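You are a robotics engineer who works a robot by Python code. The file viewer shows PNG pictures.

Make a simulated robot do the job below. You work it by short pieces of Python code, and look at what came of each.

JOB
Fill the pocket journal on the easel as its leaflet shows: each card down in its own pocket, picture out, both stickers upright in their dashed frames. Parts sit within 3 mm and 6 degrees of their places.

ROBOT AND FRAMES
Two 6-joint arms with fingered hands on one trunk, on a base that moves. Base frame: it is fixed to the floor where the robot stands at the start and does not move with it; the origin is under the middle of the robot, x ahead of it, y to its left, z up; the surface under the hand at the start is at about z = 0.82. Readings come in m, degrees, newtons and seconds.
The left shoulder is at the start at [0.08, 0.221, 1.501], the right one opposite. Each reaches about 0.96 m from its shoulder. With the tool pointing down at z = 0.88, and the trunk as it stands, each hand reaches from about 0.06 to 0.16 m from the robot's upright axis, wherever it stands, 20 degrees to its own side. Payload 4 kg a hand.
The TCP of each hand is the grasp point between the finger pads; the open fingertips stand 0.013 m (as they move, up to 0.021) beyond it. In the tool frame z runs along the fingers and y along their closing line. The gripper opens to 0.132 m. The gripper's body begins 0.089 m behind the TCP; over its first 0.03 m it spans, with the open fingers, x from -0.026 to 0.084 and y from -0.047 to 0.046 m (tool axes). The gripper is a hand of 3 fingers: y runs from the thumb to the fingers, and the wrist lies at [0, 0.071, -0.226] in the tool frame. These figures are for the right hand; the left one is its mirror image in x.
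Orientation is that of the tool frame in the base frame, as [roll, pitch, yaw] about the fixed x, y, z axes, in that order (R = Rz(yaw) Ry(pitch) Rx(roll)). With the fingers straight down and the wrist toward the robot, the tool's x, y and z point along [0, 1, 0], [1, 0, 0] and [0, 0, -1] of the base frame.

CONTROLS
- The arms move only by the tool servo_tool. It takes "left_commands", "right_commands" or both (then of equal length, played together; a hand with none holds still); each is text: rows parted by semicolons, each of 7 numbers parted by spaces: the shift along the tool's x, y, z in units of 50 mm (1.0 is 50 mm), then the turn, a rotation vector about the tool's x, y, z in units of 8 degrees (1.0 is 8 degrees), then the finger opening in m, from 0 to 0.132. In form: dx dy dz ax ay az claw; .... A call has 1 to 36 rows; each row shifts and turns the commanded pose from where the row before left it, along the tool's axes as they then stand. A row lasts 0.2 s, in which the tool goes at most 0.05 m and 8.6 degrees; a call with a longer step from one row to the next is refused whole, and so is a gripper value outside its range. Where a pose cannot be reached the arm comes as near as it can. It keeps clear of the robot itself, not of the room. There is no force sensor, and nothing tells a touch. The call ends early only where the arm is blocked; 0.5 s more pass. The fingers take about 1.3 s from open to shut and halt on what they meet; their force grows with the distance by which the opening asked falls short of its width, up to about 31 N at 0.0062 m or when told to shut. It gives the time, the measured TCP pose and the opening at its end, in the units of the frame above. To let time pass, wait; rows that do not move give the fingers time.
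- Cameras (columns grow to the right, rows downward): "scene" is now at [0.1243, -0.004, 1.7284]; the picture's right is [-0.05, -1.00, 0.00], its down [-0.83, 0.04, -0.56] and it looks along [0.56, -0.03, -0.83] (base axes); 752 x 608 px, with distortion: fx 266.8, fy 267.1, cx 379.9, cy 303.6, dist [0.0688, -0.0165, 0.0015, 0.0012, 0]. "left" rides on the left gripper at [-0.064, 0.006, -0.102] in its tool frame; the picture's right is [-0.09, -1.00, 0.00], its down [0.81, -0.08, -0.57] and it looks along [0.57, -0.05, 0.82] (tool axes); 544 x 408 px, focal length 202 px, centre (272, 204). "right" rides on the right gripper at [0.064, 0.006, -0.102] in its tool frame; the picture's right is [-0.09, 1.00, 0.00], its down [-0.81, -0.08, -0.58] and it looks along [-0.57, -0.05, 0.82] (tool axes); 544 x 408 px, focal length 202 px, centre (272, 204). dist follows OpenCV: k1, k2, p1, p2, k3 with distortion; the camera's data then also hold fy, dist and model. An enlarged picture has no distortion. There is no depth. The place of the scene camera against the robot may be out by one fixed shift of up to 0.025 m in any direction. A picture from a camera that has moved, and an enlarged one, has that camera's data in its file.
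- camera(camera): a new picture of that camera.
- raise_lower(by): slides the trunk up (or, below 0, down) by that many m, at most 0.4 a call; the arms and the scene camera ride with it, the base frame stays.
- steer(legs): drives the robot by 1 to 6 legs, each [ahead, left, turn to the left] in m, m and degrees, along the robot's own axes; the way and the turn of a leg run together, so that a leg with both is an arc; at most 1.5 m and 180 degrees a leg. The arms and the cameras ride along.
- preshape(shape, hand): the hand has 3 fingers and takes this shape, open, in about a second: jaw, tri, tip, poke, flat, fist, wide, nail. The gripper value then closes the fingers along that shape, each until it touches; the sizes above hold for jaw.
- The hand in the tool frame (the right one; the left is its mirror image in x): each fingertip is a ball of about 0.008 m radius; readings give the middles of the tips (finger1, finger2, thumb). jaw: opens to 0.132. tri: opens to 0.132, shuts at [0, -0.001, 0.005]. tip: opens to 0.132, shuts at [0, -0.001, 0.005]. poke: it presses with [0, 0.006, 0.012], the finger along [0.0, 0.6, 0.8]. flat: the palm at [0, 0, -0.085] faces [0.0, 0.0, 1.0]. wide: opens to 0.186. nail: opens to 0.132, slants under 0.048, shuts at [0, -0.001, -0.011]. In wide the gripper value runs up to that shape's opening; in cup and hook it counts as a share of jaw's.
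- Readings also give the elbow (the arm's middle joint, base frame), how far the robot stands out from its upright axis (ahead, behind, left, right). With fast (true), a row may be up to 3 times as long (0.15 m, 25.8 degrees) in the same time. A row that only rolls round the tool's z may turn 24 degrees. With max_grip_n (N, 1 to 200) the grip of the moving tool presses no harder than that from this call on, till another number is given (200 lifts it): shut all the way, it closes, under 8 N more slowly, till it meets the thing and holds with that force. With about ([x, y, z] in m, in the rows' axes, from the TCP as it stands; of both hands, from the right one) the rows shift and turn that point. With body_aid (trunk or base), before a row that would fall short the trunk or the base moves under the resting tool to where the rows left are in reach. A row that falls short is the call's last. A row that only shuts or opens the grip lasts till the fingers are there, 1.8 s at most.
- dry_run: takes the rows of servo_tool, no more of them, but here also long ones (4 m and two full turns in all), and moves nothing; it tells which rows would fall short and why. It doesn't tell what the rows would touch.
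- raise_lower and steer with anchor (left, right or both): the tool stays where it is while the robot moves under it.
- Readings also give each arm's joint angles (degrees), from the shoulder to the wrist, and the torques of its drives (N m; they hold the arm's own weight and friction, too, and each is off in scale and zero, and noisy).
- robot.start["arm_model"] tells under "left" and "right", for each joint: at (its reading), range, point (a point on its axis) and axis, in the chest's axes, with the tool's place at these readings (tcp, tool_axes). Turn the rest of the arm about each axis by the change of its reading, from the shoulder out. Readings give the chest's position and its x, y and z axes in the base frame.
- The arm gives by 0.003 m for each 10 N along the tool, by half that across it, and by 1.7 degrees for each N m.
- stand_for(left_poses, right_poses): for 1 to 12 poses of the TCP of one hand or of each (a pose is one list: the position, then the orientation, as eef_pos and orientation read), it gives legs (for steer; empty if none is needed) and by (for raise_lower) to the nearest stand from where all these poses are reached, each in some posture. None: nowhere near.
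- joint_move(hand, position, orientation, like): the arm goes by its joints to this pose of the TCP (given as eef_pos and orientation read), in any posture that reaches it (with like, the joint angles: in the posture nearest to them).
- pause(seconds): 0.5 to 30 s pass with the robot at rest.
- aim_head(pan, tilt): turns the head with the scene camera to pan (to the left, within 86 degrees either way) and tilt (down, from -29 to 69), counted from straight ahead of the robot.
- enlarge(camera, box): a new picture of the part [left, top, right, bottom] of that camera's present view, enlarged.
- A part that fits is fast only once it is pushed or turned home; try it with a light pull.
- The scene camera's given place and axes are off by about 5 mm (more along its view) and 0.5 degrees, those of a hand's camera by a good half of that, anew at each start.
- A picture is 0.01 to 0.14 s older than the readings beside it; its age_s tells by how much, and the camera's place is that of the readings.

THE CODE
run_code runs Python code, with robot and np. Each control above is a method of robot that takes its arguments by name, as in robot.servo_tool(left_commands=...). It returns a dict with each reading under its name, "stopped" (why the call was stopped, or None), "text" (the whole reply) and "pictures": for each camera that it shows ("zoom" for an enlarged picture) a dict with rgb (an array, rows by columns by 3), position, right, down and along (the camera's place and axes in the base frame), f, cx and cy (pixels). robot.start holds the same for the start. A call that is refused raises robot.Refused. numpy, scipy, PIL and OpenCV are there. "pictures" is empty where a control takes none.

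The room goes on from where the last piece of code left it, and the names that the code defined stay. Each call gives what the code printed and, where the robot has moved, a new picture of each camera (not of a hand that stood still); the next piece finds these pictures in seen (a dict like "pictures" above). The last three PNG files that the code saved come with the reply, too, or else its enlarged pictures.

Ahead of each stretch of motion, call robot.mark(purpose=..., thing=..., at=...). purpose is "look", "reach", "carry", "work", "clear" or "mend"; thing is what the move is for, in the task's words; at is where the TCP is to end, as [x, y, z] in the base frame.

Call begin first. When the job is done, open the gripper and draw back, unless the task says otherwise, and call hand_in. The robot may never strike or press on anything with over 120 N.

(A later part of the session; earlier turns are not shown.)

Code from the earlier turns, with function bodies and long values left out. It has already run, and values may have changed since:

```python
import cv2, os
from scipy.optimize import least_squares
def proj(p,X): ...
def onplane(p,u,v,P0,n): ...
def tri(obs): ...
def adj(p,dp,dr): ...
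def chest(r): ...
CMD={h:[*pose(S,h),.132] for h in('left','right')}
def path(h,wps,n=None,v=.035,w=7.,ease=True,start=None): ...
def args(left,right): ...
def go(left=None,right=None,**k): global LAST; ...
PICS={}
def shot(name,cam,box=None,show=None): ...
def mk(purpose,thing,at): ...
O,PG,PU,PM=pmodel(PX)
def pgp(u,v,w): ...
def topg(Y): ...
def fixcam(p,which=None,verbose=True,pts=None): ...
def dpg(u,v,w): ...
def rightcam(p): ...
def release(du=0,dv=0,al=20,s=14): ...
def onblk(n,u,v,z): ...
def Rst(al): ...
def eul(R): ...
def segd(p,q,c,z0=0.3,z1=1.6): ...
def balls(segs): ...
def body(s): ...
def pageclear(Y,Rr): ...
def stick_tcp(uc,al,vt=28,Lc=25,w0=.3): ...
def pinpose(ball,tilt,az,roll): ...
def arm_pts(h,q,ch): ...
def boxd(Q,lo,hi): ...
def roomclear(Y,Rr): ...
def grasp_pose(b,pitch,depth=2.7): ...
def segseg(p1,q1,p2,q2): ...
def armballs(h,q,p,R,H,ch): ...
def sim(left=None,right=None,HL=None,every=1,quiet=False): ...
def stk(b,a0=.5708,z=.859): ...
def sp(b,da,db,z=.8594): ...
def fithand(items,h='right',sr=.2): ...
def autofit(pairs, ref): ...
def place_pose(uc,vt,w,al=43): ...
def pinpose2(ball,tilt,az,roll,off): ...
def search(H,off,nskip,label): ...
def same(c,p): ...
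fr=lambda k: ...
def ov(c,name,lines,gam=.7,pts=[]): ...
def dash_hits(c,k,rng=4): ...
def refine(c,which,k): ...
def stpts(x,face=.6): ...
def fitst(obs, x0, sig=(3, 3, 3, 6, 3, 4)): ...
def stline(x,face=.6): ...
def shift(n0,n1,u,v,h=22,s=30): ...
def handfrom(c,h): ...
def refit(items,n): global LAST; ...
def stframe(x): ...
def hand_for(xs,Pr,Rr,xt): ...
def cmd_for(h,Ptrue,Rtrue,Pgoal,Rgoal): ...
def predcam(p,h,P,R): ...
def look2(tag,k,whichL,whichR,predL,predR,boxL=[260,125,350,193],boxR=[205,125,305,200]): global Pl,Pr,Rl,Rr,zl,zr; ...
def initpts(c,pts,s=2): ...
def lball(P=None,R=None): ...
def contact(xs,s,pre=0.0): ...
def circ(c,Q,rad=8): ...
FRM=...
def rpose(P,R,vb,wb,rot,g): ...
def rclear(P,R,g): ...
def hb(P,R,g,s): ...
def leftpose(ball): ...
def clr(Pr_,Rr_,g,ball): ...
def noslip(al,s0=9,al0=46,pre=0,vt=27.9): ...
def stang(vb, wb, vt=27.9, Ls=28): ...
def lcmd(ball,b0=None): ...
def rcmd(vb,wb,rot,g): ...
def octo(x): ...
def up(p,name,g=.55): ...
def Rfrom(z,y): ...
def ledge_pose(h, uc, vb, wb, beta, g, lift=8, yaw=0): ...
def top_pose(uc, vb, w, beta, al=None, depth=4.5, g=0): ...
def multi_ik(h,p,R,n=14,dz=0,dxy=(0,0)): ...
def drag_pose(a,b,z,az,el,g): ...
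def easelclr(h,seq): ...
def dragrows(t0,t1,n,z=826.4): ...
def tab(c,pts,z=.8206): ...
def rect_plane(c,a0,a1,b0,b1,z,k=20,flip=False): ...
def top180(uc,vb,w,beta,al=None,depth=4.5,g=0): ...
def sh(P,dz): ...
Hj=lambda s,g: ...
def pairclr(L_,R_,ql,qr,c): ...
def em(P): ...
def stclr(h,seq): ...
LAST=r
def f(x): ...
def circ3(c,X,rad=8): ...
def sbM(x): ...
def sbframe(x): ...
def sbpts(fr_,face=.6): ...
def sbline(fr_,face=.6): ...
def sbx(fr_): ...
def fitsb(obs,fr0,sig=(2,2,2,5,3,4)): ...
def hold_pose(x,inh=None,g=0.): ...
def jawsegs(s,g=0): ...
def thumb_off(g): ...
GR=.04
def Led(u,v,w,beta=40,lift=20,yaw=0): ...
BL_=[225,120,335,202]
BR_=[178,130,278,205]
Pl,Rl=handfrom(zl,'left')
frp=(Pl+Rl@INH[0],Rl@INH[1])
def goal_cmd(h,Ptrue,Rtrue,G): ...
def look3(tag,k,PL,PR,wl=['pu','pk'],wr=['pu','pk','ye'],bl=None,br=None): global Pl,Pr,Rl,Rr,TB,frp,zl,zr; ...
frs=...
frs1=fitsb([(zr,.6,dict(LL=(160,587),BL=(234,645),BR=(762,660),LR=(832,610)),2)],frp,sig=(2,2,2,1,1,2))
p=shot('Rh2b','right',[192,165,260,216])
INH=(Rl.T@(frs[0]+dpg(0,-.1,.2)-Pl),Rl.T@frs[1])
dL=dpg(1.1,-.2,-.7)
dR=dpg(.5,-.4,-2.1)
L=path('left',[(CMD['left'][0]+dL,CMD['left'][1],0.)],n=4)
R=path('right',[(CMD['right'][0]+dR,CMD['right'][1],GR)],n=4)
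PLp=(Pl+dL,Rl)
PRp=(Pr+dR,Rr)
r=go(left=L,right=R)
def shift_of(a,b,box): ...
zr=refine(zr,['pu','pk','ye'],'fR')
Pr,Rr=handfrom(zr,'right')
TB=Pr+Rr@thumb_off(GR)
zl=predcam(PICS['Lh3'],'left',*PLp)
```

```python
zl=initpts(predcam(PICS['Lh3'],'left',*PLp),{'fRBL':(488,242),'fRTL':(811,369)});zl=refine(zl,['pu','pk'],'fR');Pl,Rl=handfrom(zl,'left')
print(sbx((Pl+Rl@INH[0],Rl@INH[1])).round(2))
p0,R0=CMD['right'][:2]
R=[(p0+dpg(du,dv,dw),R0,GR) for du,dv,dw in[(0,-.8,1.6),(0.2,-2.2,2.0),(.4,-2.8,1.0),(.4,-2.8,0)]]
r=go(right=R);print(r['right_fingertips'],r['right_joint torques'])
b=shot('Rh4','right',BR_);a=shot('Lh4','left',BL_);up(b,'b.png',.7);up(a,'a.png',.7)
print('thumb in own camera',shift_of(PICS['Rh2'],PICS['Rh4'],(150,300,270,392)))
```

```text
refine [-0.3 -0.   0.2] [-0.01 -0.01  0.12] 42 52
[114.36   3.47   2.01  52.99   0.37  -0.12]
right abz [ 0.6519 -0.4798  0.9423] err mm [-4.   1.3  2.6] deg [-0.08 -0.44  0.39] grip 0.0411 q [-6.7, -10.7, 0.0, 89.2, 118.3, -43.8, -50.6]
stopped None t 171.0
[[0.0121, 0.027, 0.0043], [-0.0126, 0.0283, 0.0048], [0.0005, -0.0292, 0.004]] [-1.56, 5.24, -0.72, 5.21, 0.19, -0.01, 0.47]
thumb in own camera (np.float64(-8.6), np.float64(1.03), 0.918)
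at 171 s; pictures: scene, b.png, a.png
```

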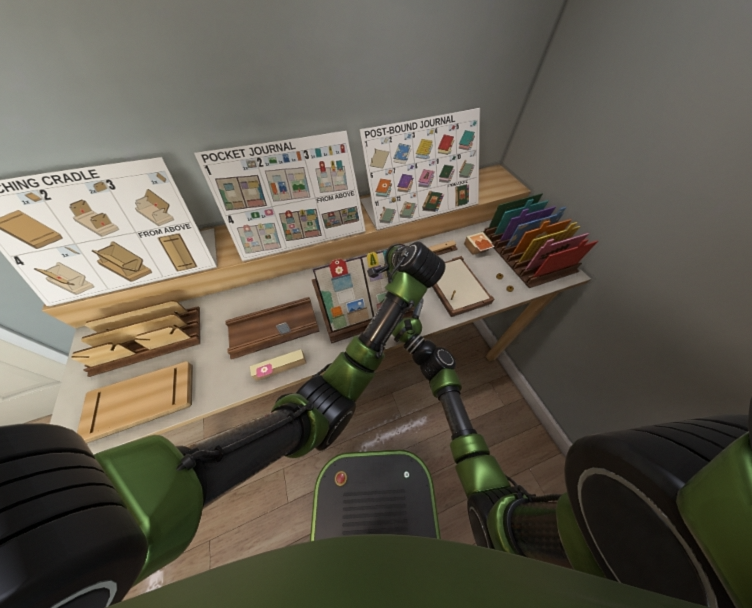

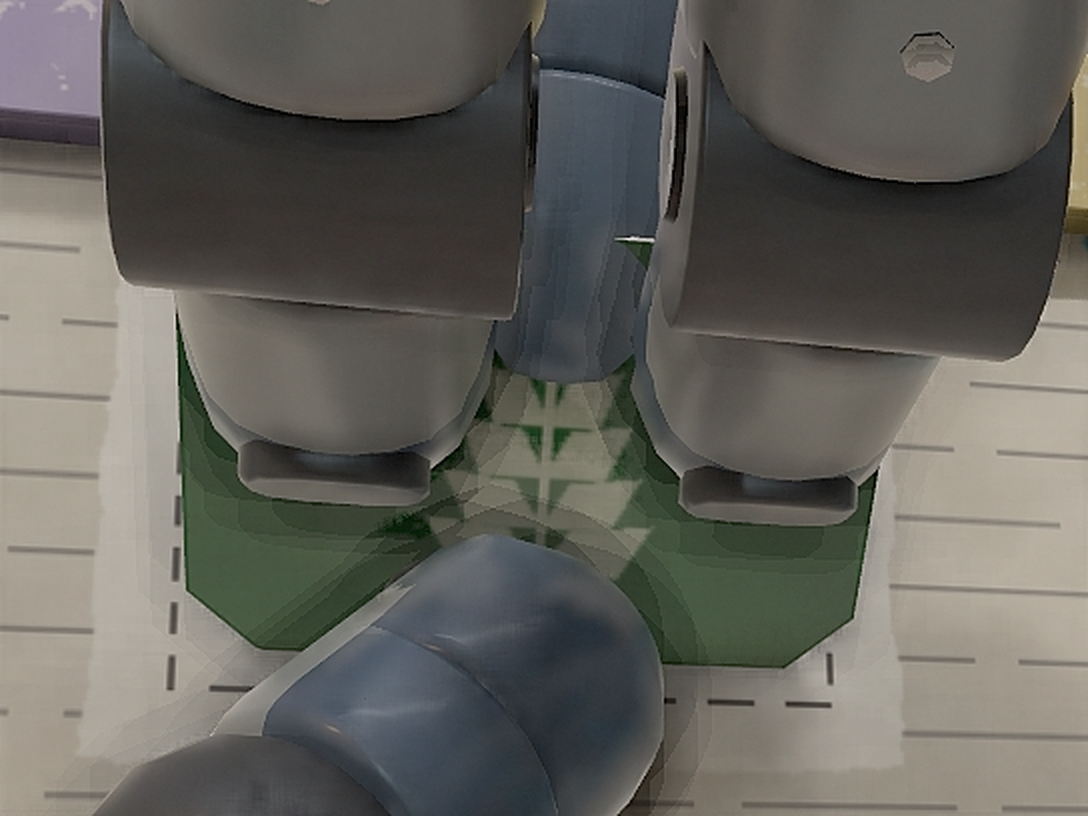

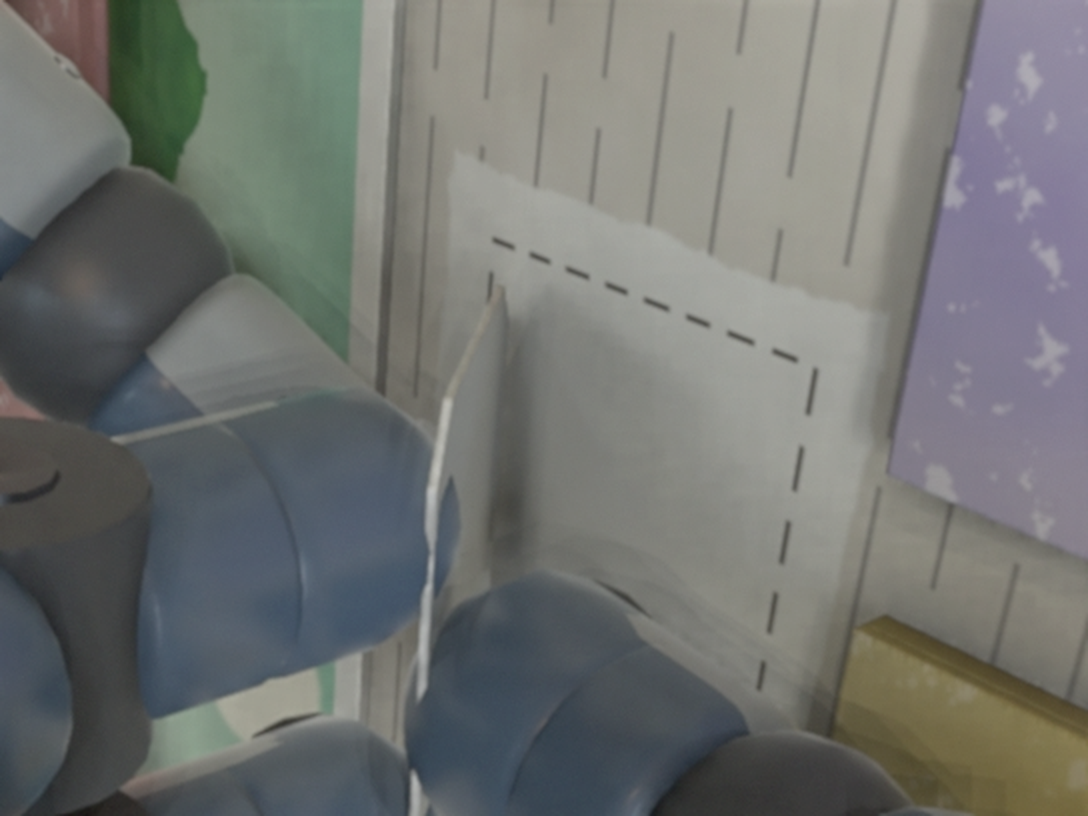

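```python
def fitR(name,pts,k='fR',which=['pu','pk','ye']):
    global zr,Pr,Rr,TB
    zr=initpts(predcam(PICS[name],'right',Pr,Rr),pts);zr=refine(zr,which,k);Pr,Rr=handfrom(zr,'right');TB=Pr+Rr@thumb_off(GR);print('thumb (rigid)',topg(TB).round(2))
def fitL(name,pts,k='fR',which=['pu','pk']):
    global zl,Pl,Rl,frp
    zl=initpts(predcam(PICS[name],'left',Pl,Rl),pts);zl=refine(zl,which,k);Pl,Rl=handfrom(zl,'left');frp=(Pl+Rl@INH[0],Rl@INH[1]);print('sticker by hand',sbx(frp).round(2))
fitR('Rh4',{'fRBL':(171,689),'fRBR':(831,705)});fitL('Lh4',{'fRBL':(492,239),'fRTL':(815,366)})
frs=fitsb([(zr,.6,dict(LL=(187,591),BL=(258,648),BR=(782,667),LR=(853,619)),2),(zl,0,dict(LL=(504,285),UL=(451,398)),2)],frp,sig=(2,2,2,3,3,3));print(sbx(frs).round(2))
Y,ra=hb(Pr,Rr,GR,1);d=pageclear(Y,ra);o=np.argsort(d)[:6];print([(int(i),round(d[i],1),topg(Y[i]).round(0)) for i in o])
print('cmd thumb',topg(CMD['right'][0]+CMD['right'][1]@thumb_off(GR)))
up(shot('Rh4w','right',[240,110,440,260]),'b.png',.7)
up(shot('Lh4w','left',[150,170,310,290]),'a.png',.6)
```

```text
refine [ 0.  0. -0.] [-0.04  0.02 -0.  ] 6 25
thumb (rigid) [114.36  -3.74  11.71]
refine [-0.2  0.   0. ] [-0.01 -0.    0.07] 46 53
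sticker by hand [114.43   3.53   2.52  52.99   0.43  -0.14]
d [ 0.65 -1.91 -0.29  0.3  -0.54 -0.12] res [ 0.2 -0.7  1.   0.1 -0.4  0.4 -1.3 -0.  -0.6  1.3  0.1 -1. ]
[115.07   2.61   0.81  53.29  -0.11  -0.25]
[(0, np.float64(2.9), array([115.,  -4.,  12.])), (1, np.float64(5.7), array([111.,  -9.,  15.])), (2, np.float64(8.6), array([108., -13.,  18.])), (3, np.float64(11.5), array([104., -18.,  21.])), (4, np.float64(11.5), array([104., -18.,  21.])), (6, np.float64(12.8), array([ 95., -29.,  27.]))]
cmd thumb [115.3603  -4.264    7.7259]
at 171 s; pictures: b.png, a.png
```

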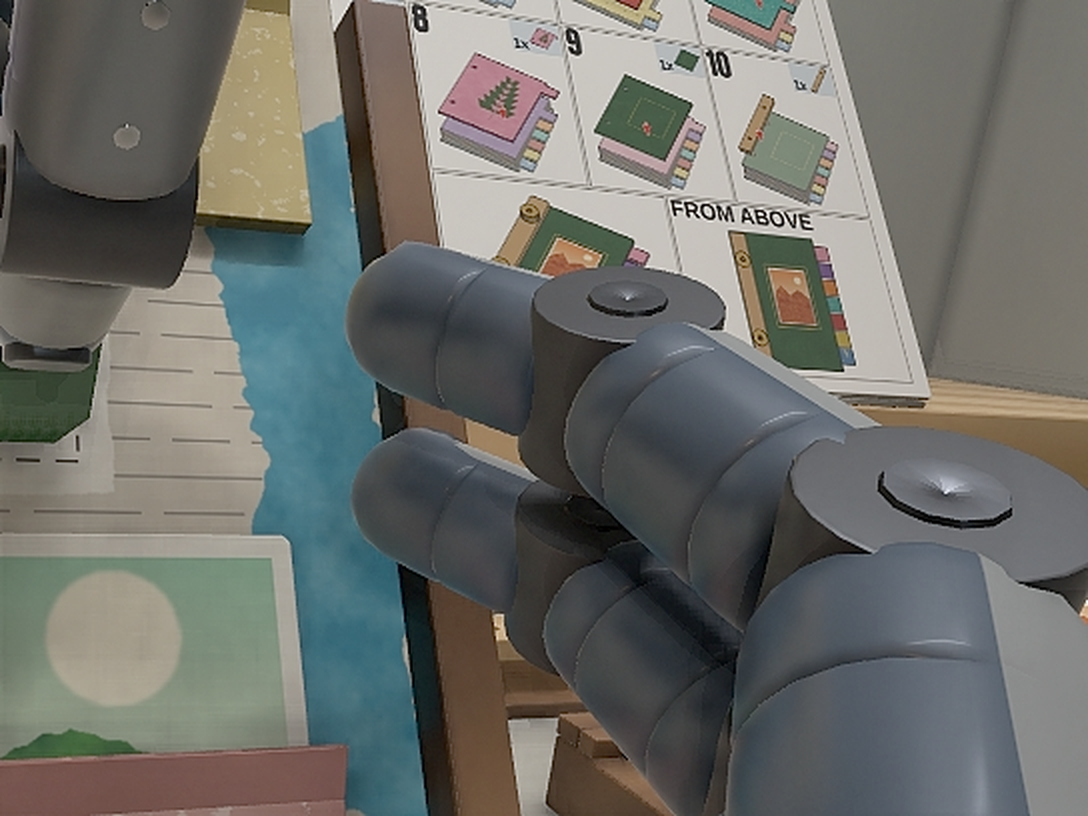

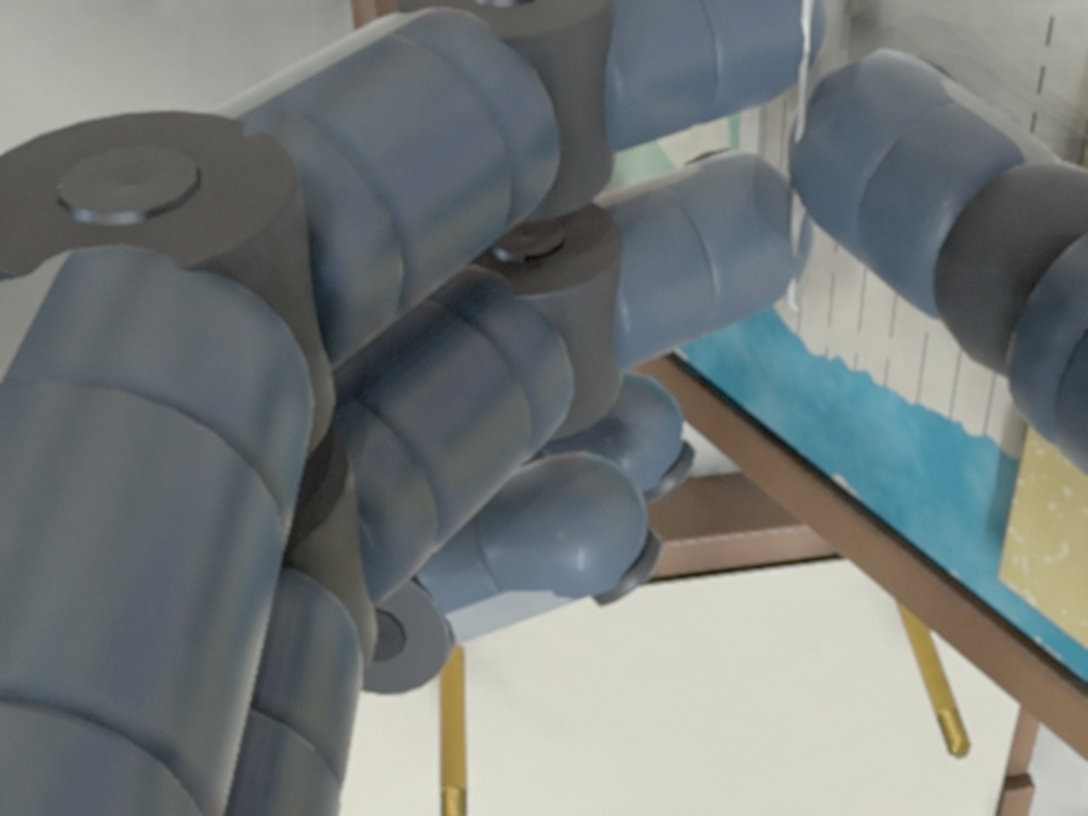

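```python
h2=lambda uv:(np.array(uv)+.5)/2-.5
p=shot('Lh4z','left',[255,135,323,186]);up(p,'a.png',.8);z=same(zl,p)
for uv in[(500,285),(504,285)]:
    X,e=tri([(zr,*h2((187,591))),(zl,*h2(uv))]);print(topg(X).round(2),e)
# nail of the right fingers seen from the left camera
pw=same(zl,PICS['Lh4w'])
ls=[]
for x in(-12.3,12.1): ls+=circ3(pw,Pr+Rr@np.array([x,27.8,4.6])/1000,8)
def nailbox(P,R,c,delta,d,hw,hl,th,sgn):
    a=np.radians(delta);n=np.array([0,sgn*np.sin(a),np.cos(a)]);t=np.array([0,-sgn*np.cos(a),np.sin(a)]);ex=np.array([1.,0,0])
    return [[P+R@(np.array(c)+n*dd+ex*i*hw+t*j*hl)/1000 for i,j in[(1,1),(1,-1),(-1,-1),(-1,1),(1,1)]] for dd in(d,d-th)]
for x in(-12.3,12.1): ls+=nailbox(Pr,Rr,[x,27.8,4.6],25,9.5,5.3,4,1.8,1)
ov(pw,'b.png',ls,gam=.6)
```

```text
[95.04  4.7   3.95] [0.0, 0.0]
[95.03  4.8   3.68] [0.0, 0.0]
at 171 s; pictures: a.png, b.png
```

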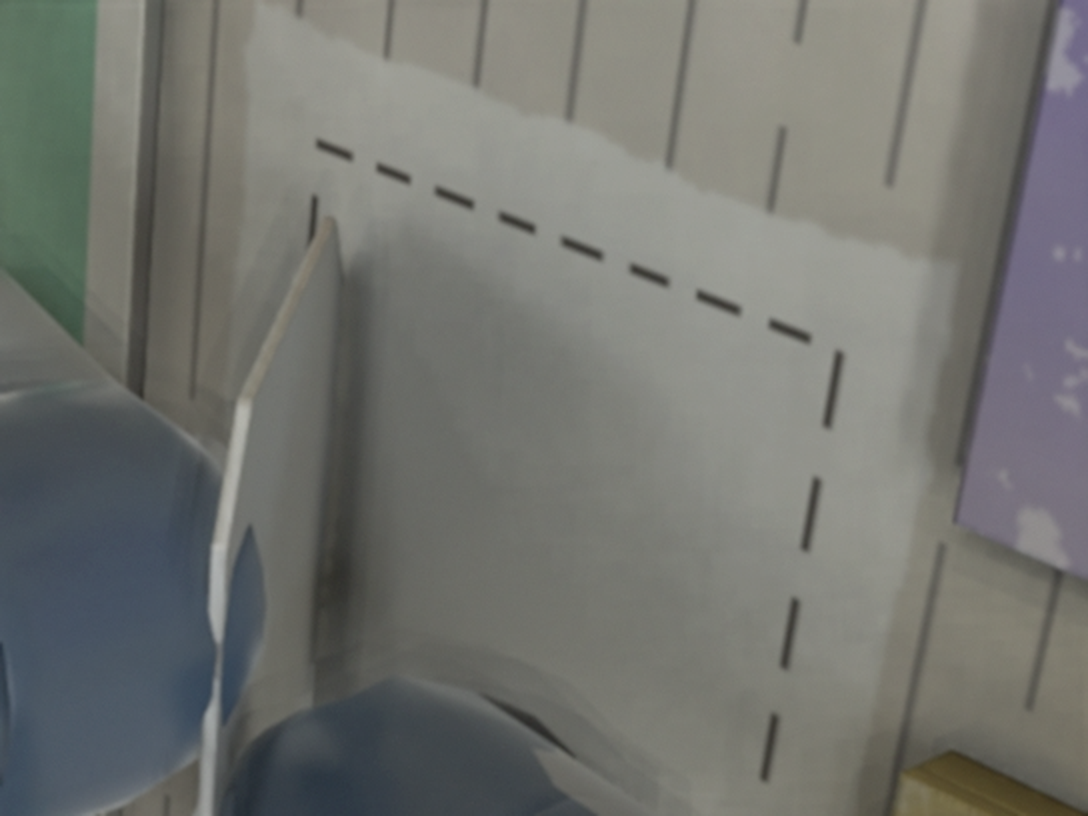

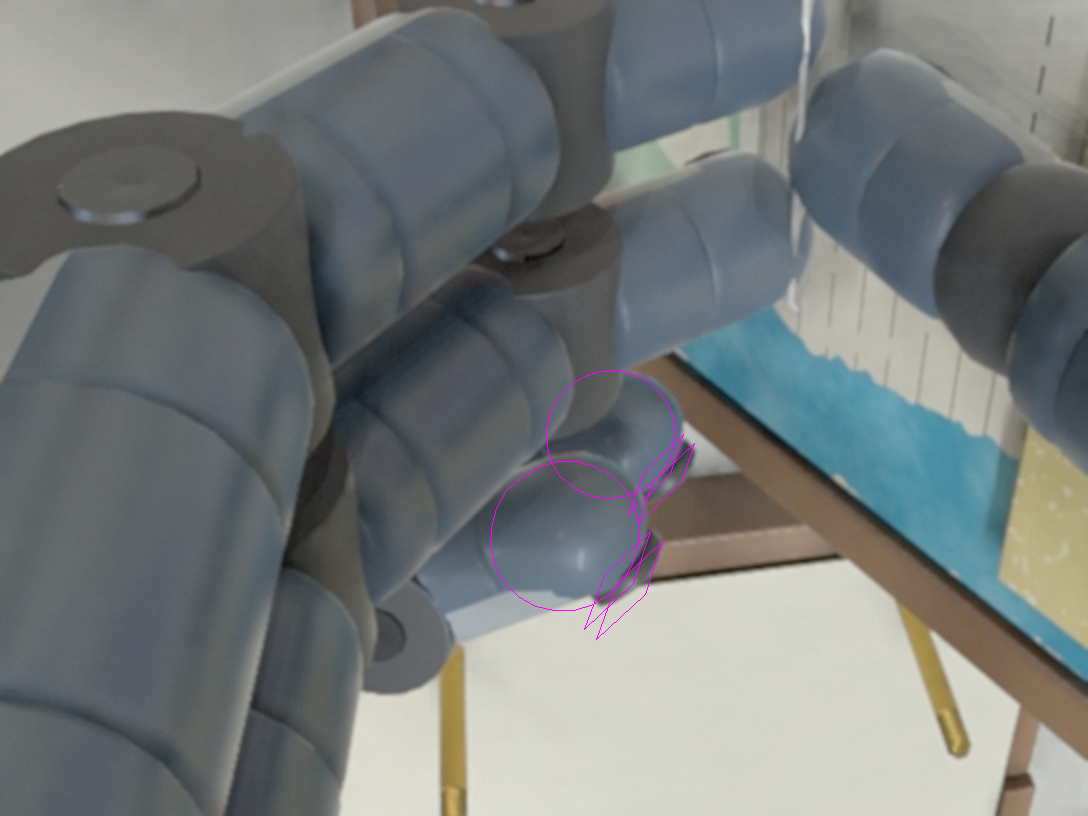

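```python
LP=np.array([-5.8,-33.7,13.2])/1000
def Led2(u,v,w,yaw=-20):
    R=Led(0,0,0,yaw=yaw)[1];return pgp(u,v,w)-R@LP,R,GR
G=Led2(114.3,-.7,0);print('ball',topg(G[0]+G[1]@thumb_off(GR)).round(1),'edge dir',(PG.T@G[1]@np.array([0,np.cos(np.radians(27)),np.sin(np.radians(27))])).round(2))
Y,ra=hb(*G,1);d=pageclear(Y,ra);print(d[4:].min(),topg(Y[4+d[4:].argmin()]))
def rel_pose(u,F,beta,g):
    # left hand thumb-behind, middle of the two finger balls at page (u,F)
    b=np.radians(beta);R=PG@Rfrom((0,-np.cos(b),-np.sin(b)),(0,-np.sin(b),np.cos(b)))
    return pgp(u,*F)-R@np.array([0,.0078+g/2,.005]),R,g
Fn=topg(Pl+Rl@np.array([0,.0062,.005]));print('F now',Fn,'beta',np.degrees(np.arcsin(-(PG.T@Rl[:,2])[2])),'T',topg(Pl+Rl@np.array([0,-.0085,.003])))
ch=chest(LAST);ql=LAST['left_joint angles'];qr=LAST['right_joint angles']
for F,beta,g in[((10,24),44,0),((9.5,24),50,.005),((9.5,24),60,.009),((10,24),72,.014),((13,21),80,.02),((17,17),88,.035),((20,12),94,.05),((20,8.6),96,.06),((16,8.6),96,.06),((20,8.6),100,.03)]:
    P=rel_pose(114.3,F,beta,g);Y,ra=hb(*P,-1);T=topg(Y[0])
    print(F,beta,g,'T',T[1:].round(1),'|T|',np.hypot(T[1],T[2]).round(1),'thumb-page',pageclear(Y[:17],ra[:17]).min().round(1),pairclr(P,G,ql,qr,ch)[:3])
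```

```text
ball [114.   -4.1  11.3] edge dir [1.   0.01 0.03]
9.656522615701277 [164.6619 -29.956   21.4216]
F now [115.5501  12.5339  24.8143] beta 43.91701738962055 T [115.6906  24.1707  15.6136]
(10, 24) 44 0 T [22. 13.] |T| 25.6 thumb-page 4.0 (4, array([ -40.,   26.,    0.,   94.,  -44.,  -85., -132.]), array([-19., -11.,   0.,  89., 156., -30., -70.]))
(9.5, 24) 50 0.005 T [26.5 11.1] |T| 28.7 thumb-page 2.0 (4, array([ -42.,   24.,    0.,   95.,  -49.,  -82., -129.]), array([-19., -11.,   0.,  89., 156., -30., -70.]))
(9.5, 24) 60 0.009 T [31.9 12.2] |T| 34.2 thumb-page 1.0 (4, array([ -45.,   20.,    0.,   95.,  -60.,  -77., -124.]), array([-19., -11.,   0.,  89., 156., -30., -70.]))
(10, 24) 72 0.014 T [39.1 15.6] |T| 42.1 thumb-page 3.5 (4, array([ -48.,   17.,    0.,   94.,  -73.,  -71., -115.]), array([-19., -11.,   0.,  89., 156., -30., -70.]))
(13, 21) 80 0.02 T [48.9 15.7] |T| 51.4 thumb-page 3.6 (5, array([ -49.,   15.,    0.,   92.,  -83.,  -69., -109.]), array([-19., -11.,   0.,  89., 156., -30., -70.]))
(17, 17) 88 0.035 T [68.3 16.2] |T| 70.2 thumb-page 3.5 (4, array([ -50.,   14.,    0.,   89.,  -93.,  -67., -102.]), array([-19., -11.,   0.,  89., 156., -30., -70.]))
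(20, 12) 94 0.05 T [86.1 17.6] |T| 87.9 thumb-page 5.4 (2, array([ -49.,   14.,    0.,   87., -100.,  -66.,  -96.]), array([-19., -11.,   0.,  89., 156., -30., -70.]))
(20, 8.6) 96 0.06 T [95.8 17.6] |T| 97.4 thumb-page 8.6 (0, array([ -49.,   14.,    0.,   86., -103.,  -66.,  -94.]), array([-19., -11.,   0.,  89., 156., -30., -70.]))
(16, 8.6) 96 0.06 T [91.8 17.6] |T| 93.4 thumb-page 8.6 (-4, array([ -49.,   14.,    0.,   85., -103.,  -66.,  -94.]), array([-19., -11.,   0.,  89., 156., -30., -70.]))
(20, 8.6) 100 0.03 T [65.4 17.6] |T| 67.8 thumb-page 5.5 (-11, array([ -50.,   14.,    0.,   82., -109.,  -68.,  -88.]), array([-19., -11.,   0.,  89., 156., -30., -70.]))
at 171 s; pictures: none, as the robot has not moved
```

```python
def names(s,g):
    segs=jawsegs(s,g);nm=['th1','th2','th3','fa1','fa2','fa3','fb1','fb2','fb3','palm','palm2','wrist','cam','stalk'];o=[]
    for (a,b,r0,r1),n_ in zip(segs,nm):
        o+=[n_]*max(2,int(np.linalg.norm(np.array(b,float)-np.array(a,float))/6)+1)
    return o
def near(L_,R_,k=3):
    Yl,rl_=hb(*L_,-1);Yr,rr_=hb(*R_,1);d=(np.linalg.norm(Yl[:,None]-Yr[None],axis=2)-rl_[:,None]-rr_[None])*1000
    nl,nr=names(-1,L_[2]),names(1,R_[2]);best={}
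    for i,j in zip(*np.where(d<14)): best[(nl[i],nr[j])]=min(best.get((nl[i],nr[j]),99),round(float(d[i,j]),1))
    return sorted(best.items(),key=lambda t:t[1])[:k]
G=Led2(114.3,-.7,0,-19)
for F,beta,g in[((11.5,24.5),44,0),((11,24.5),56,.007),((11.5,24.5),72,.014),((15,21),80,.02),((19,17),87,.035),((21,13),91,.05),((22,9.3),95,.06),((22,9.3),94,.08),((19,9.3),94,.08)]:
    P=rel_pose(114.3,F,beta,g);Y,ra=hb(*P,-1);T=topg(Y[0])
    print(F,beta,g,'T',T[1:].round(1),'thumb-page',pageclear(Y[:17],ra[:17]).min().round(1),near(P,G))
# how far do the upper cards stand off the page?
for nm_,(u,v) in dict(teal=(138,105),tag=(78,120)).items(): pass
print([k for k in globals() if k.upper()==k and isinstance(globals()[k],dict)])
```

```text
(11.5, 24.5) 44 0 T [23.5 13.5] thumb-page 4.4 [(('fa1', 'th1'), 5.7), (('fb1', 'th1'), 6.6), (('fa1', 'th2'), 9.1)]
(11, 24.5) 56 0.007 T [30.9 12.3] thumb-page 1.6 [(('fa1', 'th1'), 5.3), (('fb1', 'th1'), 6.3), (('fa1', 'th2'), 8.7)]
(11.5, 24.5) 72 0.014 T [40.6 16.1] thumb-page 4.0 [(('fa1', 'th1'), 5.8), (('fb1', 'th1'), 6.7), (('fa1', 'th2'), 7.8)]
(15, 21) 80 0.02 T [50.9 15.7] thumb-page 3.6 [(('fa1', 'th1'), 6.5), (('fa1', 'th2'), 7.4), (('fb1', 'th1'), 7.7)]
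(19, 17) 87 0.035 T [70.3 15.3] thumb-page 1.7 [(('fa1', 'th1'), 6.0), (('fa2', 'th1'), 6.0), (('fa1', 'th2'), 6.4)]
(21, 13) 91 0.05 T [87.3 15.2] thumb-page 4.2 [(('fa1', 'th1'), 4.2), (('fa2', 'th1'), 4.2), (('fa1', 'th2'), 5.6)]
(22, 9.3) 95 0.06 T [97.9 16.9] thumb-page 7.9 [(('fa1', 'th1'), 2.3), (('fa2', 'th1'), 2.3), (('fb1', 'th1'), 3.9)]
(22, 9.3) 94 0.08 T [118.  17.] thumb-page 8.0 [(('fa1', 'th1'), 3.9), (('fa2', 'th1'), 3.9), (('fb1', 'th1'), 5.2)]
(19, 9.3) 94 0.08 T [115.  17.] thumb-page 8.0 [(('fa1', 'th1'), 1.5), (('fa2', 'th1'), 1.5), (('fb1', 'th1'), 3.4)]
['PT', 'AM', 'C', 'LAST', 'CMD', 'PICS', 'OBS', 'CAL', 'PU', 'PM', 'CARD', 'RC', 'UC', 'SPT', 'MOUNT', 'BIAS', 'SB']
at 171 s; pictures: none, as the robot has not moved
```

```python
offR=dpg(-.4,-2.2,1.3)
cmdR=lambda G:(G[0]-offR,G[1],G[2])
p0,R0=CMD['right'][:2]
R=[(p0+dpg(-.3,0,2.2),R0,GR),(p0+dpg(-.6,0,4.2),R0,GR)]
R+=[cmdR(Led2(114.3,-.9,w,y)) for w,y in[(2.2,-3),(2.2,-8),(2.0,-13),(1.7,-17),(1.3,-19)]]
L=[tuple(CMD['left'])]*2+path('left',[(CMD['left'][0]+dpg(-.7,-.3,.1),CMD['left'][1],0.)],n=4)
print([topg(p+R_@LP).round(1) for p,R_,g in R])
t=robot.dry_run(**args(L,R))['text'];print(t[:100])
if t.startswith('every'):
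    mk('work','green fern sticker',R[-1][0]);r=go(left=L,right=R);print(r['right_fingertips'],r['right_joint torques'])
    b=shot('Rh5','right',BR_);a=shot('Lh5','left',BL_);up(b,'b.png',.7);up(a,'a.png',.7)
    print('thumb in own camera',shift_of(PICS['Rh2'],PICS['Rh5'],(150,330,270,392)))
```

```text
[array([114.2,  -0.9,  -1.4]), array([113.9,  -0.9,   0.6]), array([114.7,   1.3,   0.9]), array([114.7,   1.3,   0.9]), array([114.7,   1.3,   0.7]), array([114.7,   1.3,   0.4]), array([114.7,   1.3,   0. ])]
every row is in reach
left fingertips at the last pose, as now bent (base frame): [[0.767, -0.216, 0
left abz [ 0.6657 -0.4547  0.965 ] err mm [-2.5  1.5  0.7] deg [-0.02  0.37  0.01] grip 0.0 q [-40.5, 25.9, 0.0, 94.2, -43.8, -86.3, -133.4]
right abz [ 0.6473 -0.4782  0.9351] err mm [-2.   0.2 -1.1] deg [-0.26  0.1   0.35] grip 0.0396 q [-18.2, -12.5, 0.0, 91.0, 152.2, -29.9, -67.8]
stopped None t 173.1
[[0.0121, 0.027, 0.0043], [-0.0126, 0.0283, 0.0048], [0.0005, -0.0292, 0.004]] [-1.09, 5.04, -0.94, 8.55, 0.2, -1.28, -0.07]
thumb in own camera (np.float64(-6.17), np.float64(-1.17), 0.868)
at 173 s; pictures: scene, right, b.png, a.png
```

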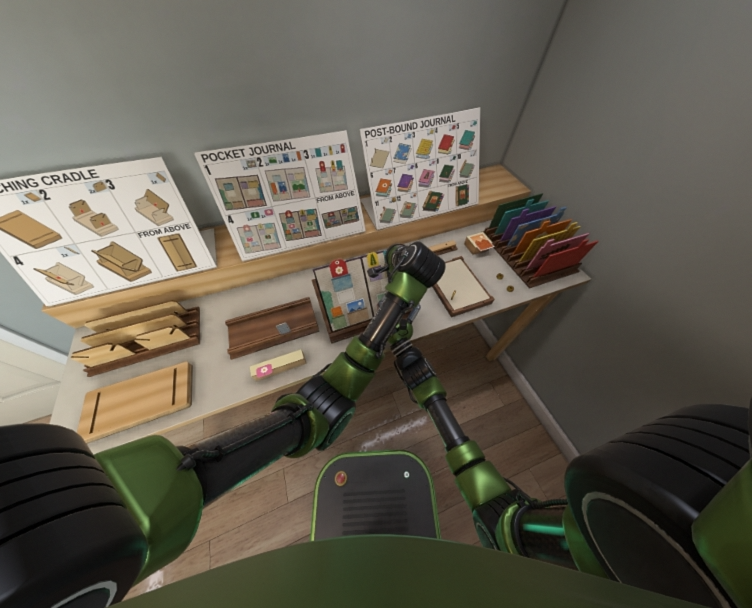

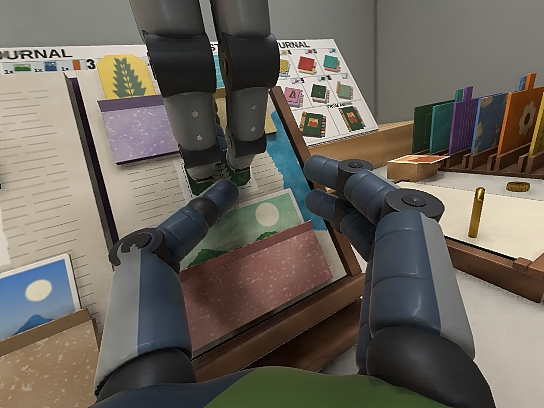

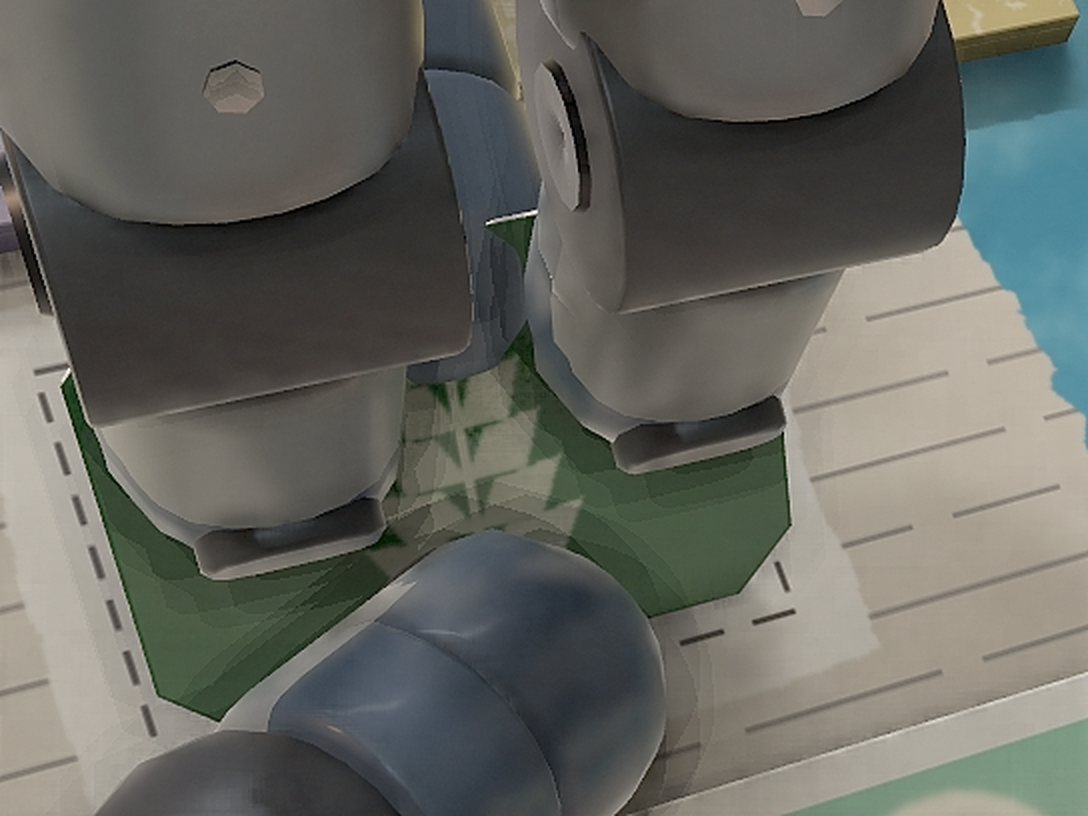

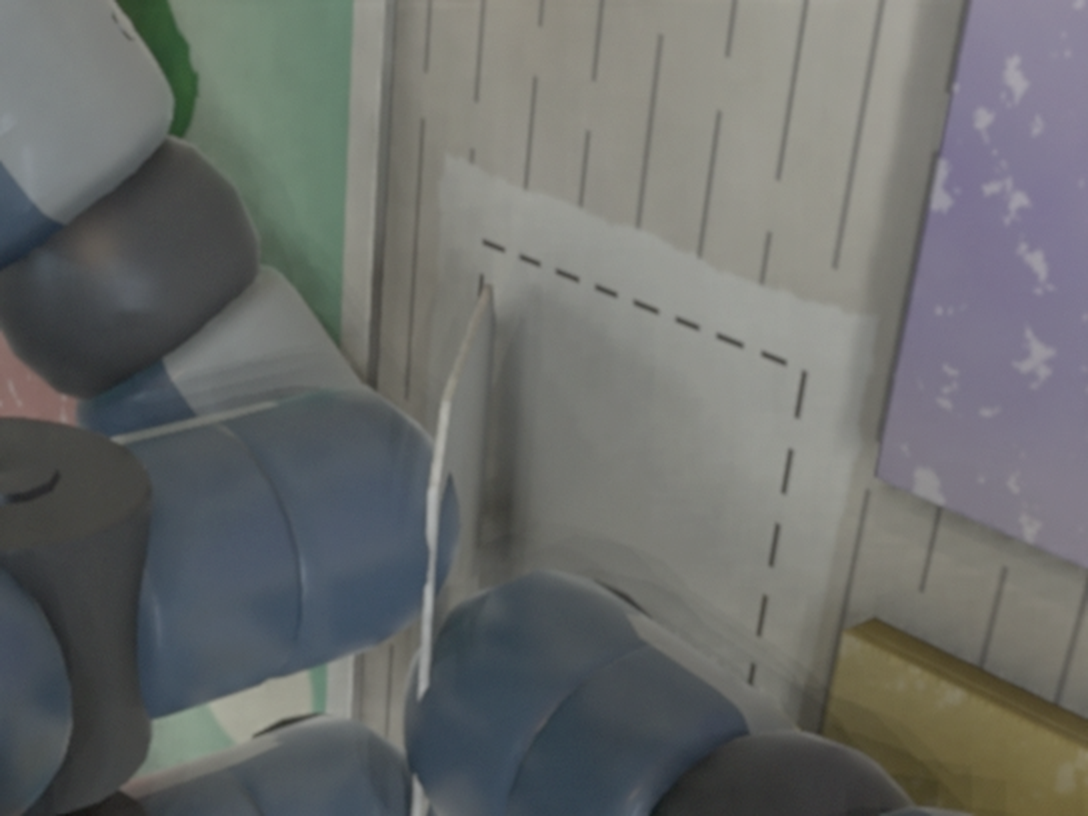

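```python
Pr,Rr=Led2(114.3,-.9,1.3,-19)[:2]
fitR('Rh5',{'fRBR':(795,612),'fRTL':(36,373)});fitL('Lh5',{'fRBL':(483,242),'fRTL':(805,369)})
DEF=np.array([0,-.0008,0])
print('ledge',topg(Pr+Rr@(LP+DEF)).round(2))
frs=fitsb([(zr,.6,dict(LL=(159,696),UL=(62,385),BR=(738,594),LR=(790,524)),2),(zl,0,dict(LL=(491,286),UL=(447,398)),2)],frp,sig=(2,2,2,3,3,3));print(sbx(frs).round(2))
X,e=tri([(zr,*h2((159,696))),(zl,*h2((487,286)))]);print(topg(X).round(2),e)
full=shot('Rf5','right');c5=fixcam(full,['pu','pk','br']);P5,R5=handfrom(c5,'right');print('ledge by whole view',topg(P5+R5@(LP+DEF)).round(2))
ov(zr,'b.png',sbline(frs)+FRM+circ3(zr,TB+Rr@DEF,9))
```

```text
refine [ 0.2 -0.   0. ] [-0.21 -0.01  0.03] 8 43
thumb (rigid) [113.78  -4.31  12.94]
refine [-0.  -0.1 -0.4] [ 0.   -0.04  0.08] 39 51
sticker by hand [114.35   3.79   1.71  53.04   0.5   -0.17]
ledge [113.32  -0.66   1.32]
d [ 0.53 -1.46  0.72 -1.79 -0.57 -0.15] res [-0.1 -1.4  0.4  0.8 -0.1 -0.6 -0.2  0.7 -0.9  0.2  0.5 -0.5]
[114.88   2.34   0.97  51.25  -0.07  -0.31]
[94.95  4.51  3.96] [0.1, 0.1]
cam fix [ 1.6 -1.3 -1.6] [-0.05 -0.1   0.05] n 192 med px 0.22237666638396097
ledge by whole view [113.56  -0.61  -0.36]
at 173 s; pictures: b.png
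```

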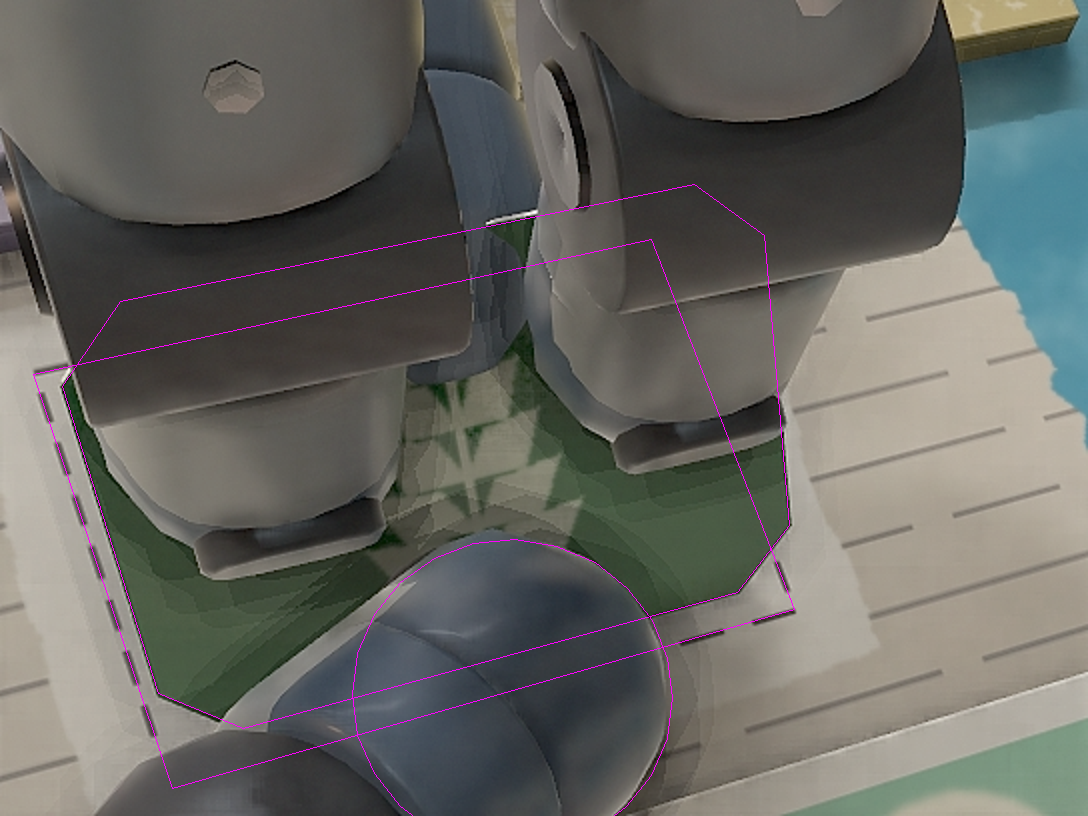

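```python
p0,R0=CMD['right'][:2]
R=[(p0+dpg(du,0,dw),R0,GR) for du,dw in[(1.0,0),(1.3,-.6),(1.3,-1.8),(1.3,-2.6)]]
r=go(right=R);print(r['right_fingertips'],r['right_joint torques'])
b=shot('Rh6','right',BR_);a=shot('Lh6','left',BL_)
print('thumb in own camera',shift_of(PICS['Rh5'],PICS['Rh6'],(150,330,270,392)))
print('corner shifts',shift_of(PICS['Rh5'],PICS['Rh6'],(345,280,430,335)),shift_of(PICS['Rh5'],PICS['Rh6'],(14,175,30,260)))
up(b,'b.png',.7);up(a,'a.png',.7)
```

```text
right abz [ 0.6497 -0.4794  0.9348] err mm [-1.9  0.3 -0.1] deg [-0.41 -0.02  0.42] grip 0.0397 q [-17.8, -12.2, 0.0, 90.7, 151.3, -30.2, -67.0]
stopped None t 174.0
[[0.0121, 0.027, 0.0043], [-0.0126, 0.0283, 0.0048], [-0.0001, -0.0286, 0.0043]] [-0.76, 6.24, -0.89, 7.54, 0.34, -0.93, 0.17]
thumb in own camera (np.float64(2.22), np.float64(0.25), 0.942)
corner shifts (np.float64(-7.59), np.float64(6.87), 0.959) (np.float64(-11.67), np.float64(6.15), 0.737)
at 174 s; pictures: scene, b.png, a.png
```

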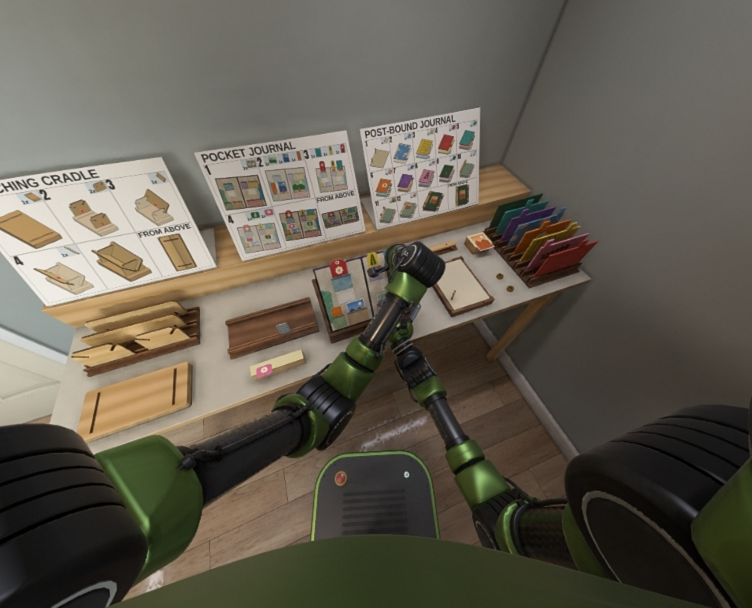

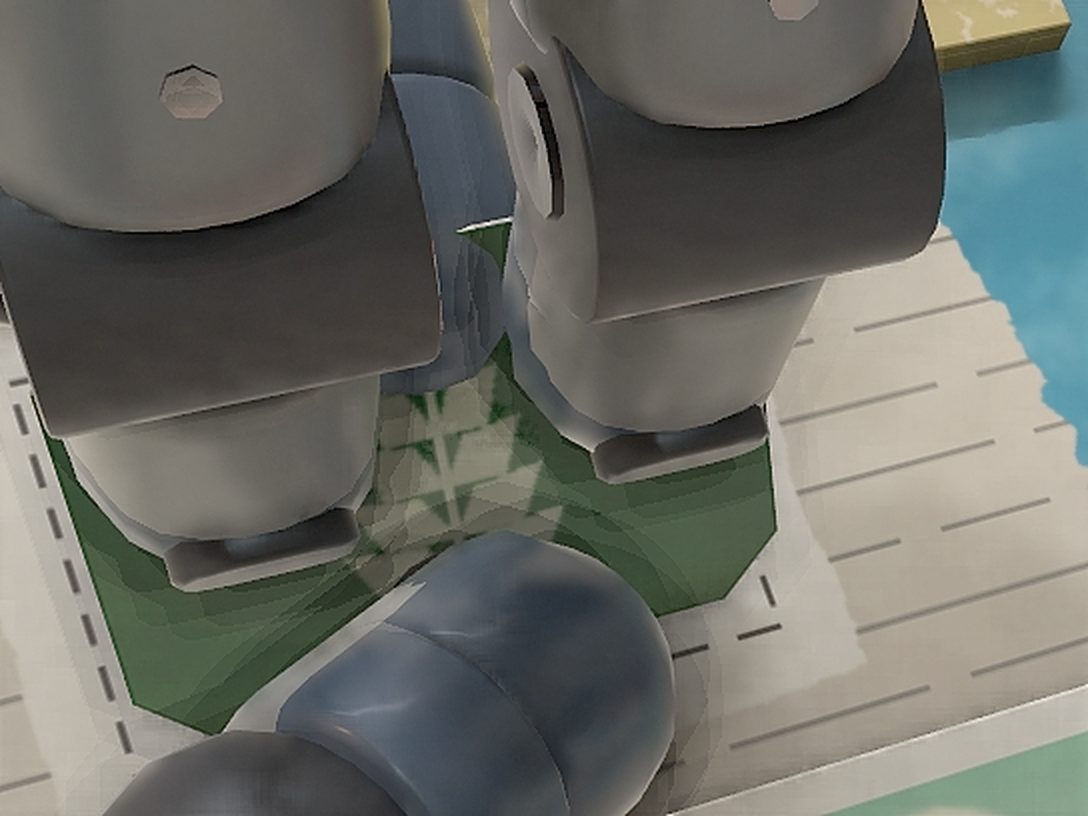

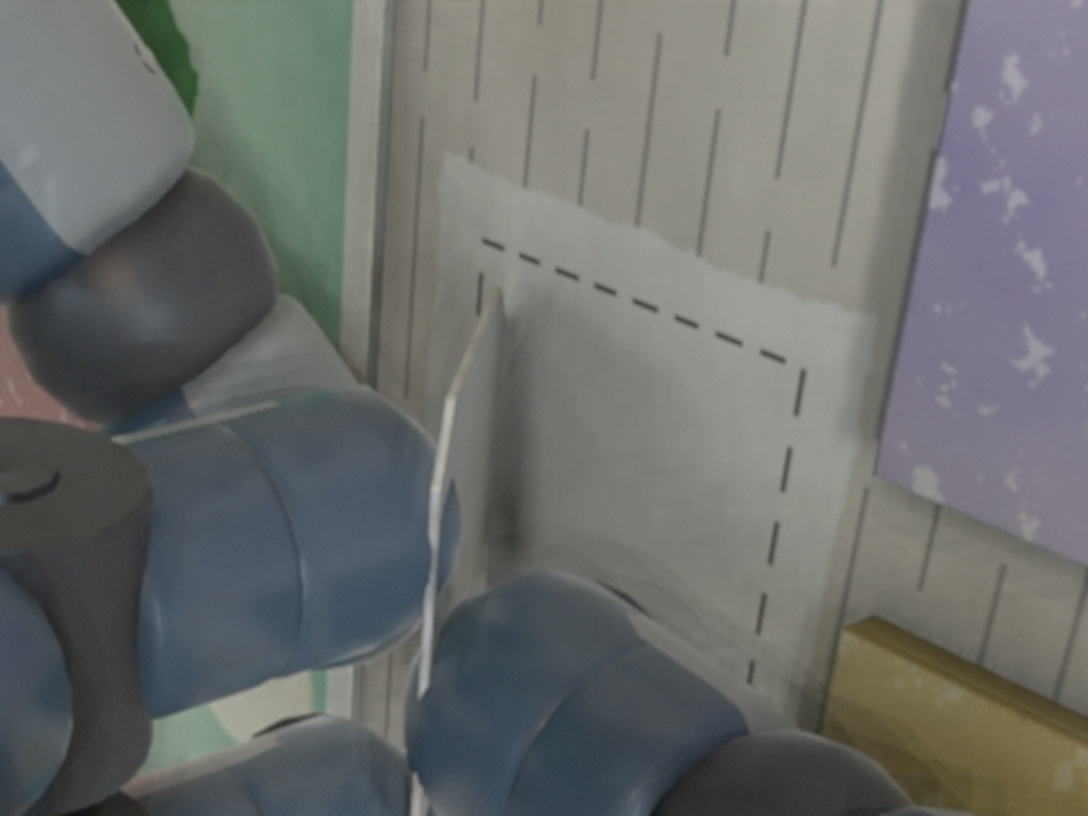

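```python
Pr=Pr+dpg(1.3,0,-1.3)
fitR('Rh6',{'fRBR':(781,626),'fRTL':(10,384)});fitL('Lh6',{'fRBL':(483,241),'fRTL':(804,368)})
DEF=np.array([0,-.0004,0])
print('ledge',topg(Pr+Rr@(LP+DEF)).round(2))
frs=fitsb([(zr,.6,dict(LL=(134,705),UL=(33,396),BR=(723,597),LR=(776,530)),2),(zl,0,dict(LL=(501,287),UL=(456,398)),2)],frp,sig=(2,2,2,3,3,3));print(sbx(frs).round(2))
X,e=tri([(zr,*h2((134,705))),(zl,*h2((497,287)))]);print(topg(X).round(2),e)
full=shot('Rf6','right');c6=fixcam(full,['pu','pk','br']);P6,R6=handfrom(c6,'right');print('ledge by whole view',topg(P6+R6@(LP+DEF)).round(2))
# relative motion from the two whole pictures, by features on the page
def relmove(ca,pb,mask_w=0):
    A=cv2.cvtColor(ca['rgb'],cv2.COLOR_RGB2GRAY);B=cv2.cvtColor(pb['rgb'],cv2.COLOR_RGB2GRAY)
    pts=cv2.goodFeaturesToTrack(A,400,.01,5).reshape(-1,2)
    nw,st,er=cv2.calcOpticalFlowPyrLK(A,B,pts,None,winSize=(13,13))
    X=np.array([onplane(ca,*p,pgp(0,0,1.5),PG[:,2]) for p in pts]);Q=np.array([topg(x) for x in X])
    m=(st.ravel()>0)&(Q[:,0]>-60)&(Q[:,0]<180)&(Q[:,1]>-80)&(Q[:,1]<80)&(np.linalg.norm(nw-pts,axis=1)>.6)
    so=least_squares(lambda x:(proj(adj(ca,x[:3],x[3:]),X[m])-nw[m]).ravel(),np.zeros(6),loss='cauchy',f_scale=.2,x_scale=.001)
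    print(m.sum(),np.median(np.abs(so.fun)));return adj(ca,so.x[:3],so.x[3:])
c6b=relmove(c5,full);P6b,R6b=handfrom(c6b,'right');print('moved',(topg(P6b+R6b@LP)-topg(P5+R5@LP)).round(2))
```

```text
refine [ 0.  -0.1 -0. ] [-0.06 -0.03  0.02] 7 39
thumb (rigid) [115.41  -3.28  11.84]
refine [-0.1 -0.1 -0.2] [ 0.02 -0.02  0.02] 37 53
sticker by hand [114.31   4.04   1.97  53.07   0.5   -0.19]
ledge [115.31   0.25   0.36]
d [ 0.82 -1.61  0.11 -1.14 -0.86  0.44] res [ 0.5 -1.1 -0.1  0.4 -0.3  0.6 -0.7  0.2 -0.7  1.3  0.2 -0.8]
[115.13   2.99   0.74  51.93  -0.36   0.26]
[95.05  5.1   3.59] [0.0, 0.0]
cam fix [ 1.5  0.3 -1.6] [0.03 0.03 0.06] n 192 med px 0.21967335408918454
ledge by whole view [115.56   0.28  -1.4 ]
95 0.21933901698071168
moved [ 1.68  0.97 -1.3 ]
at 174 s; pictures: none, as the robot has not moved
```

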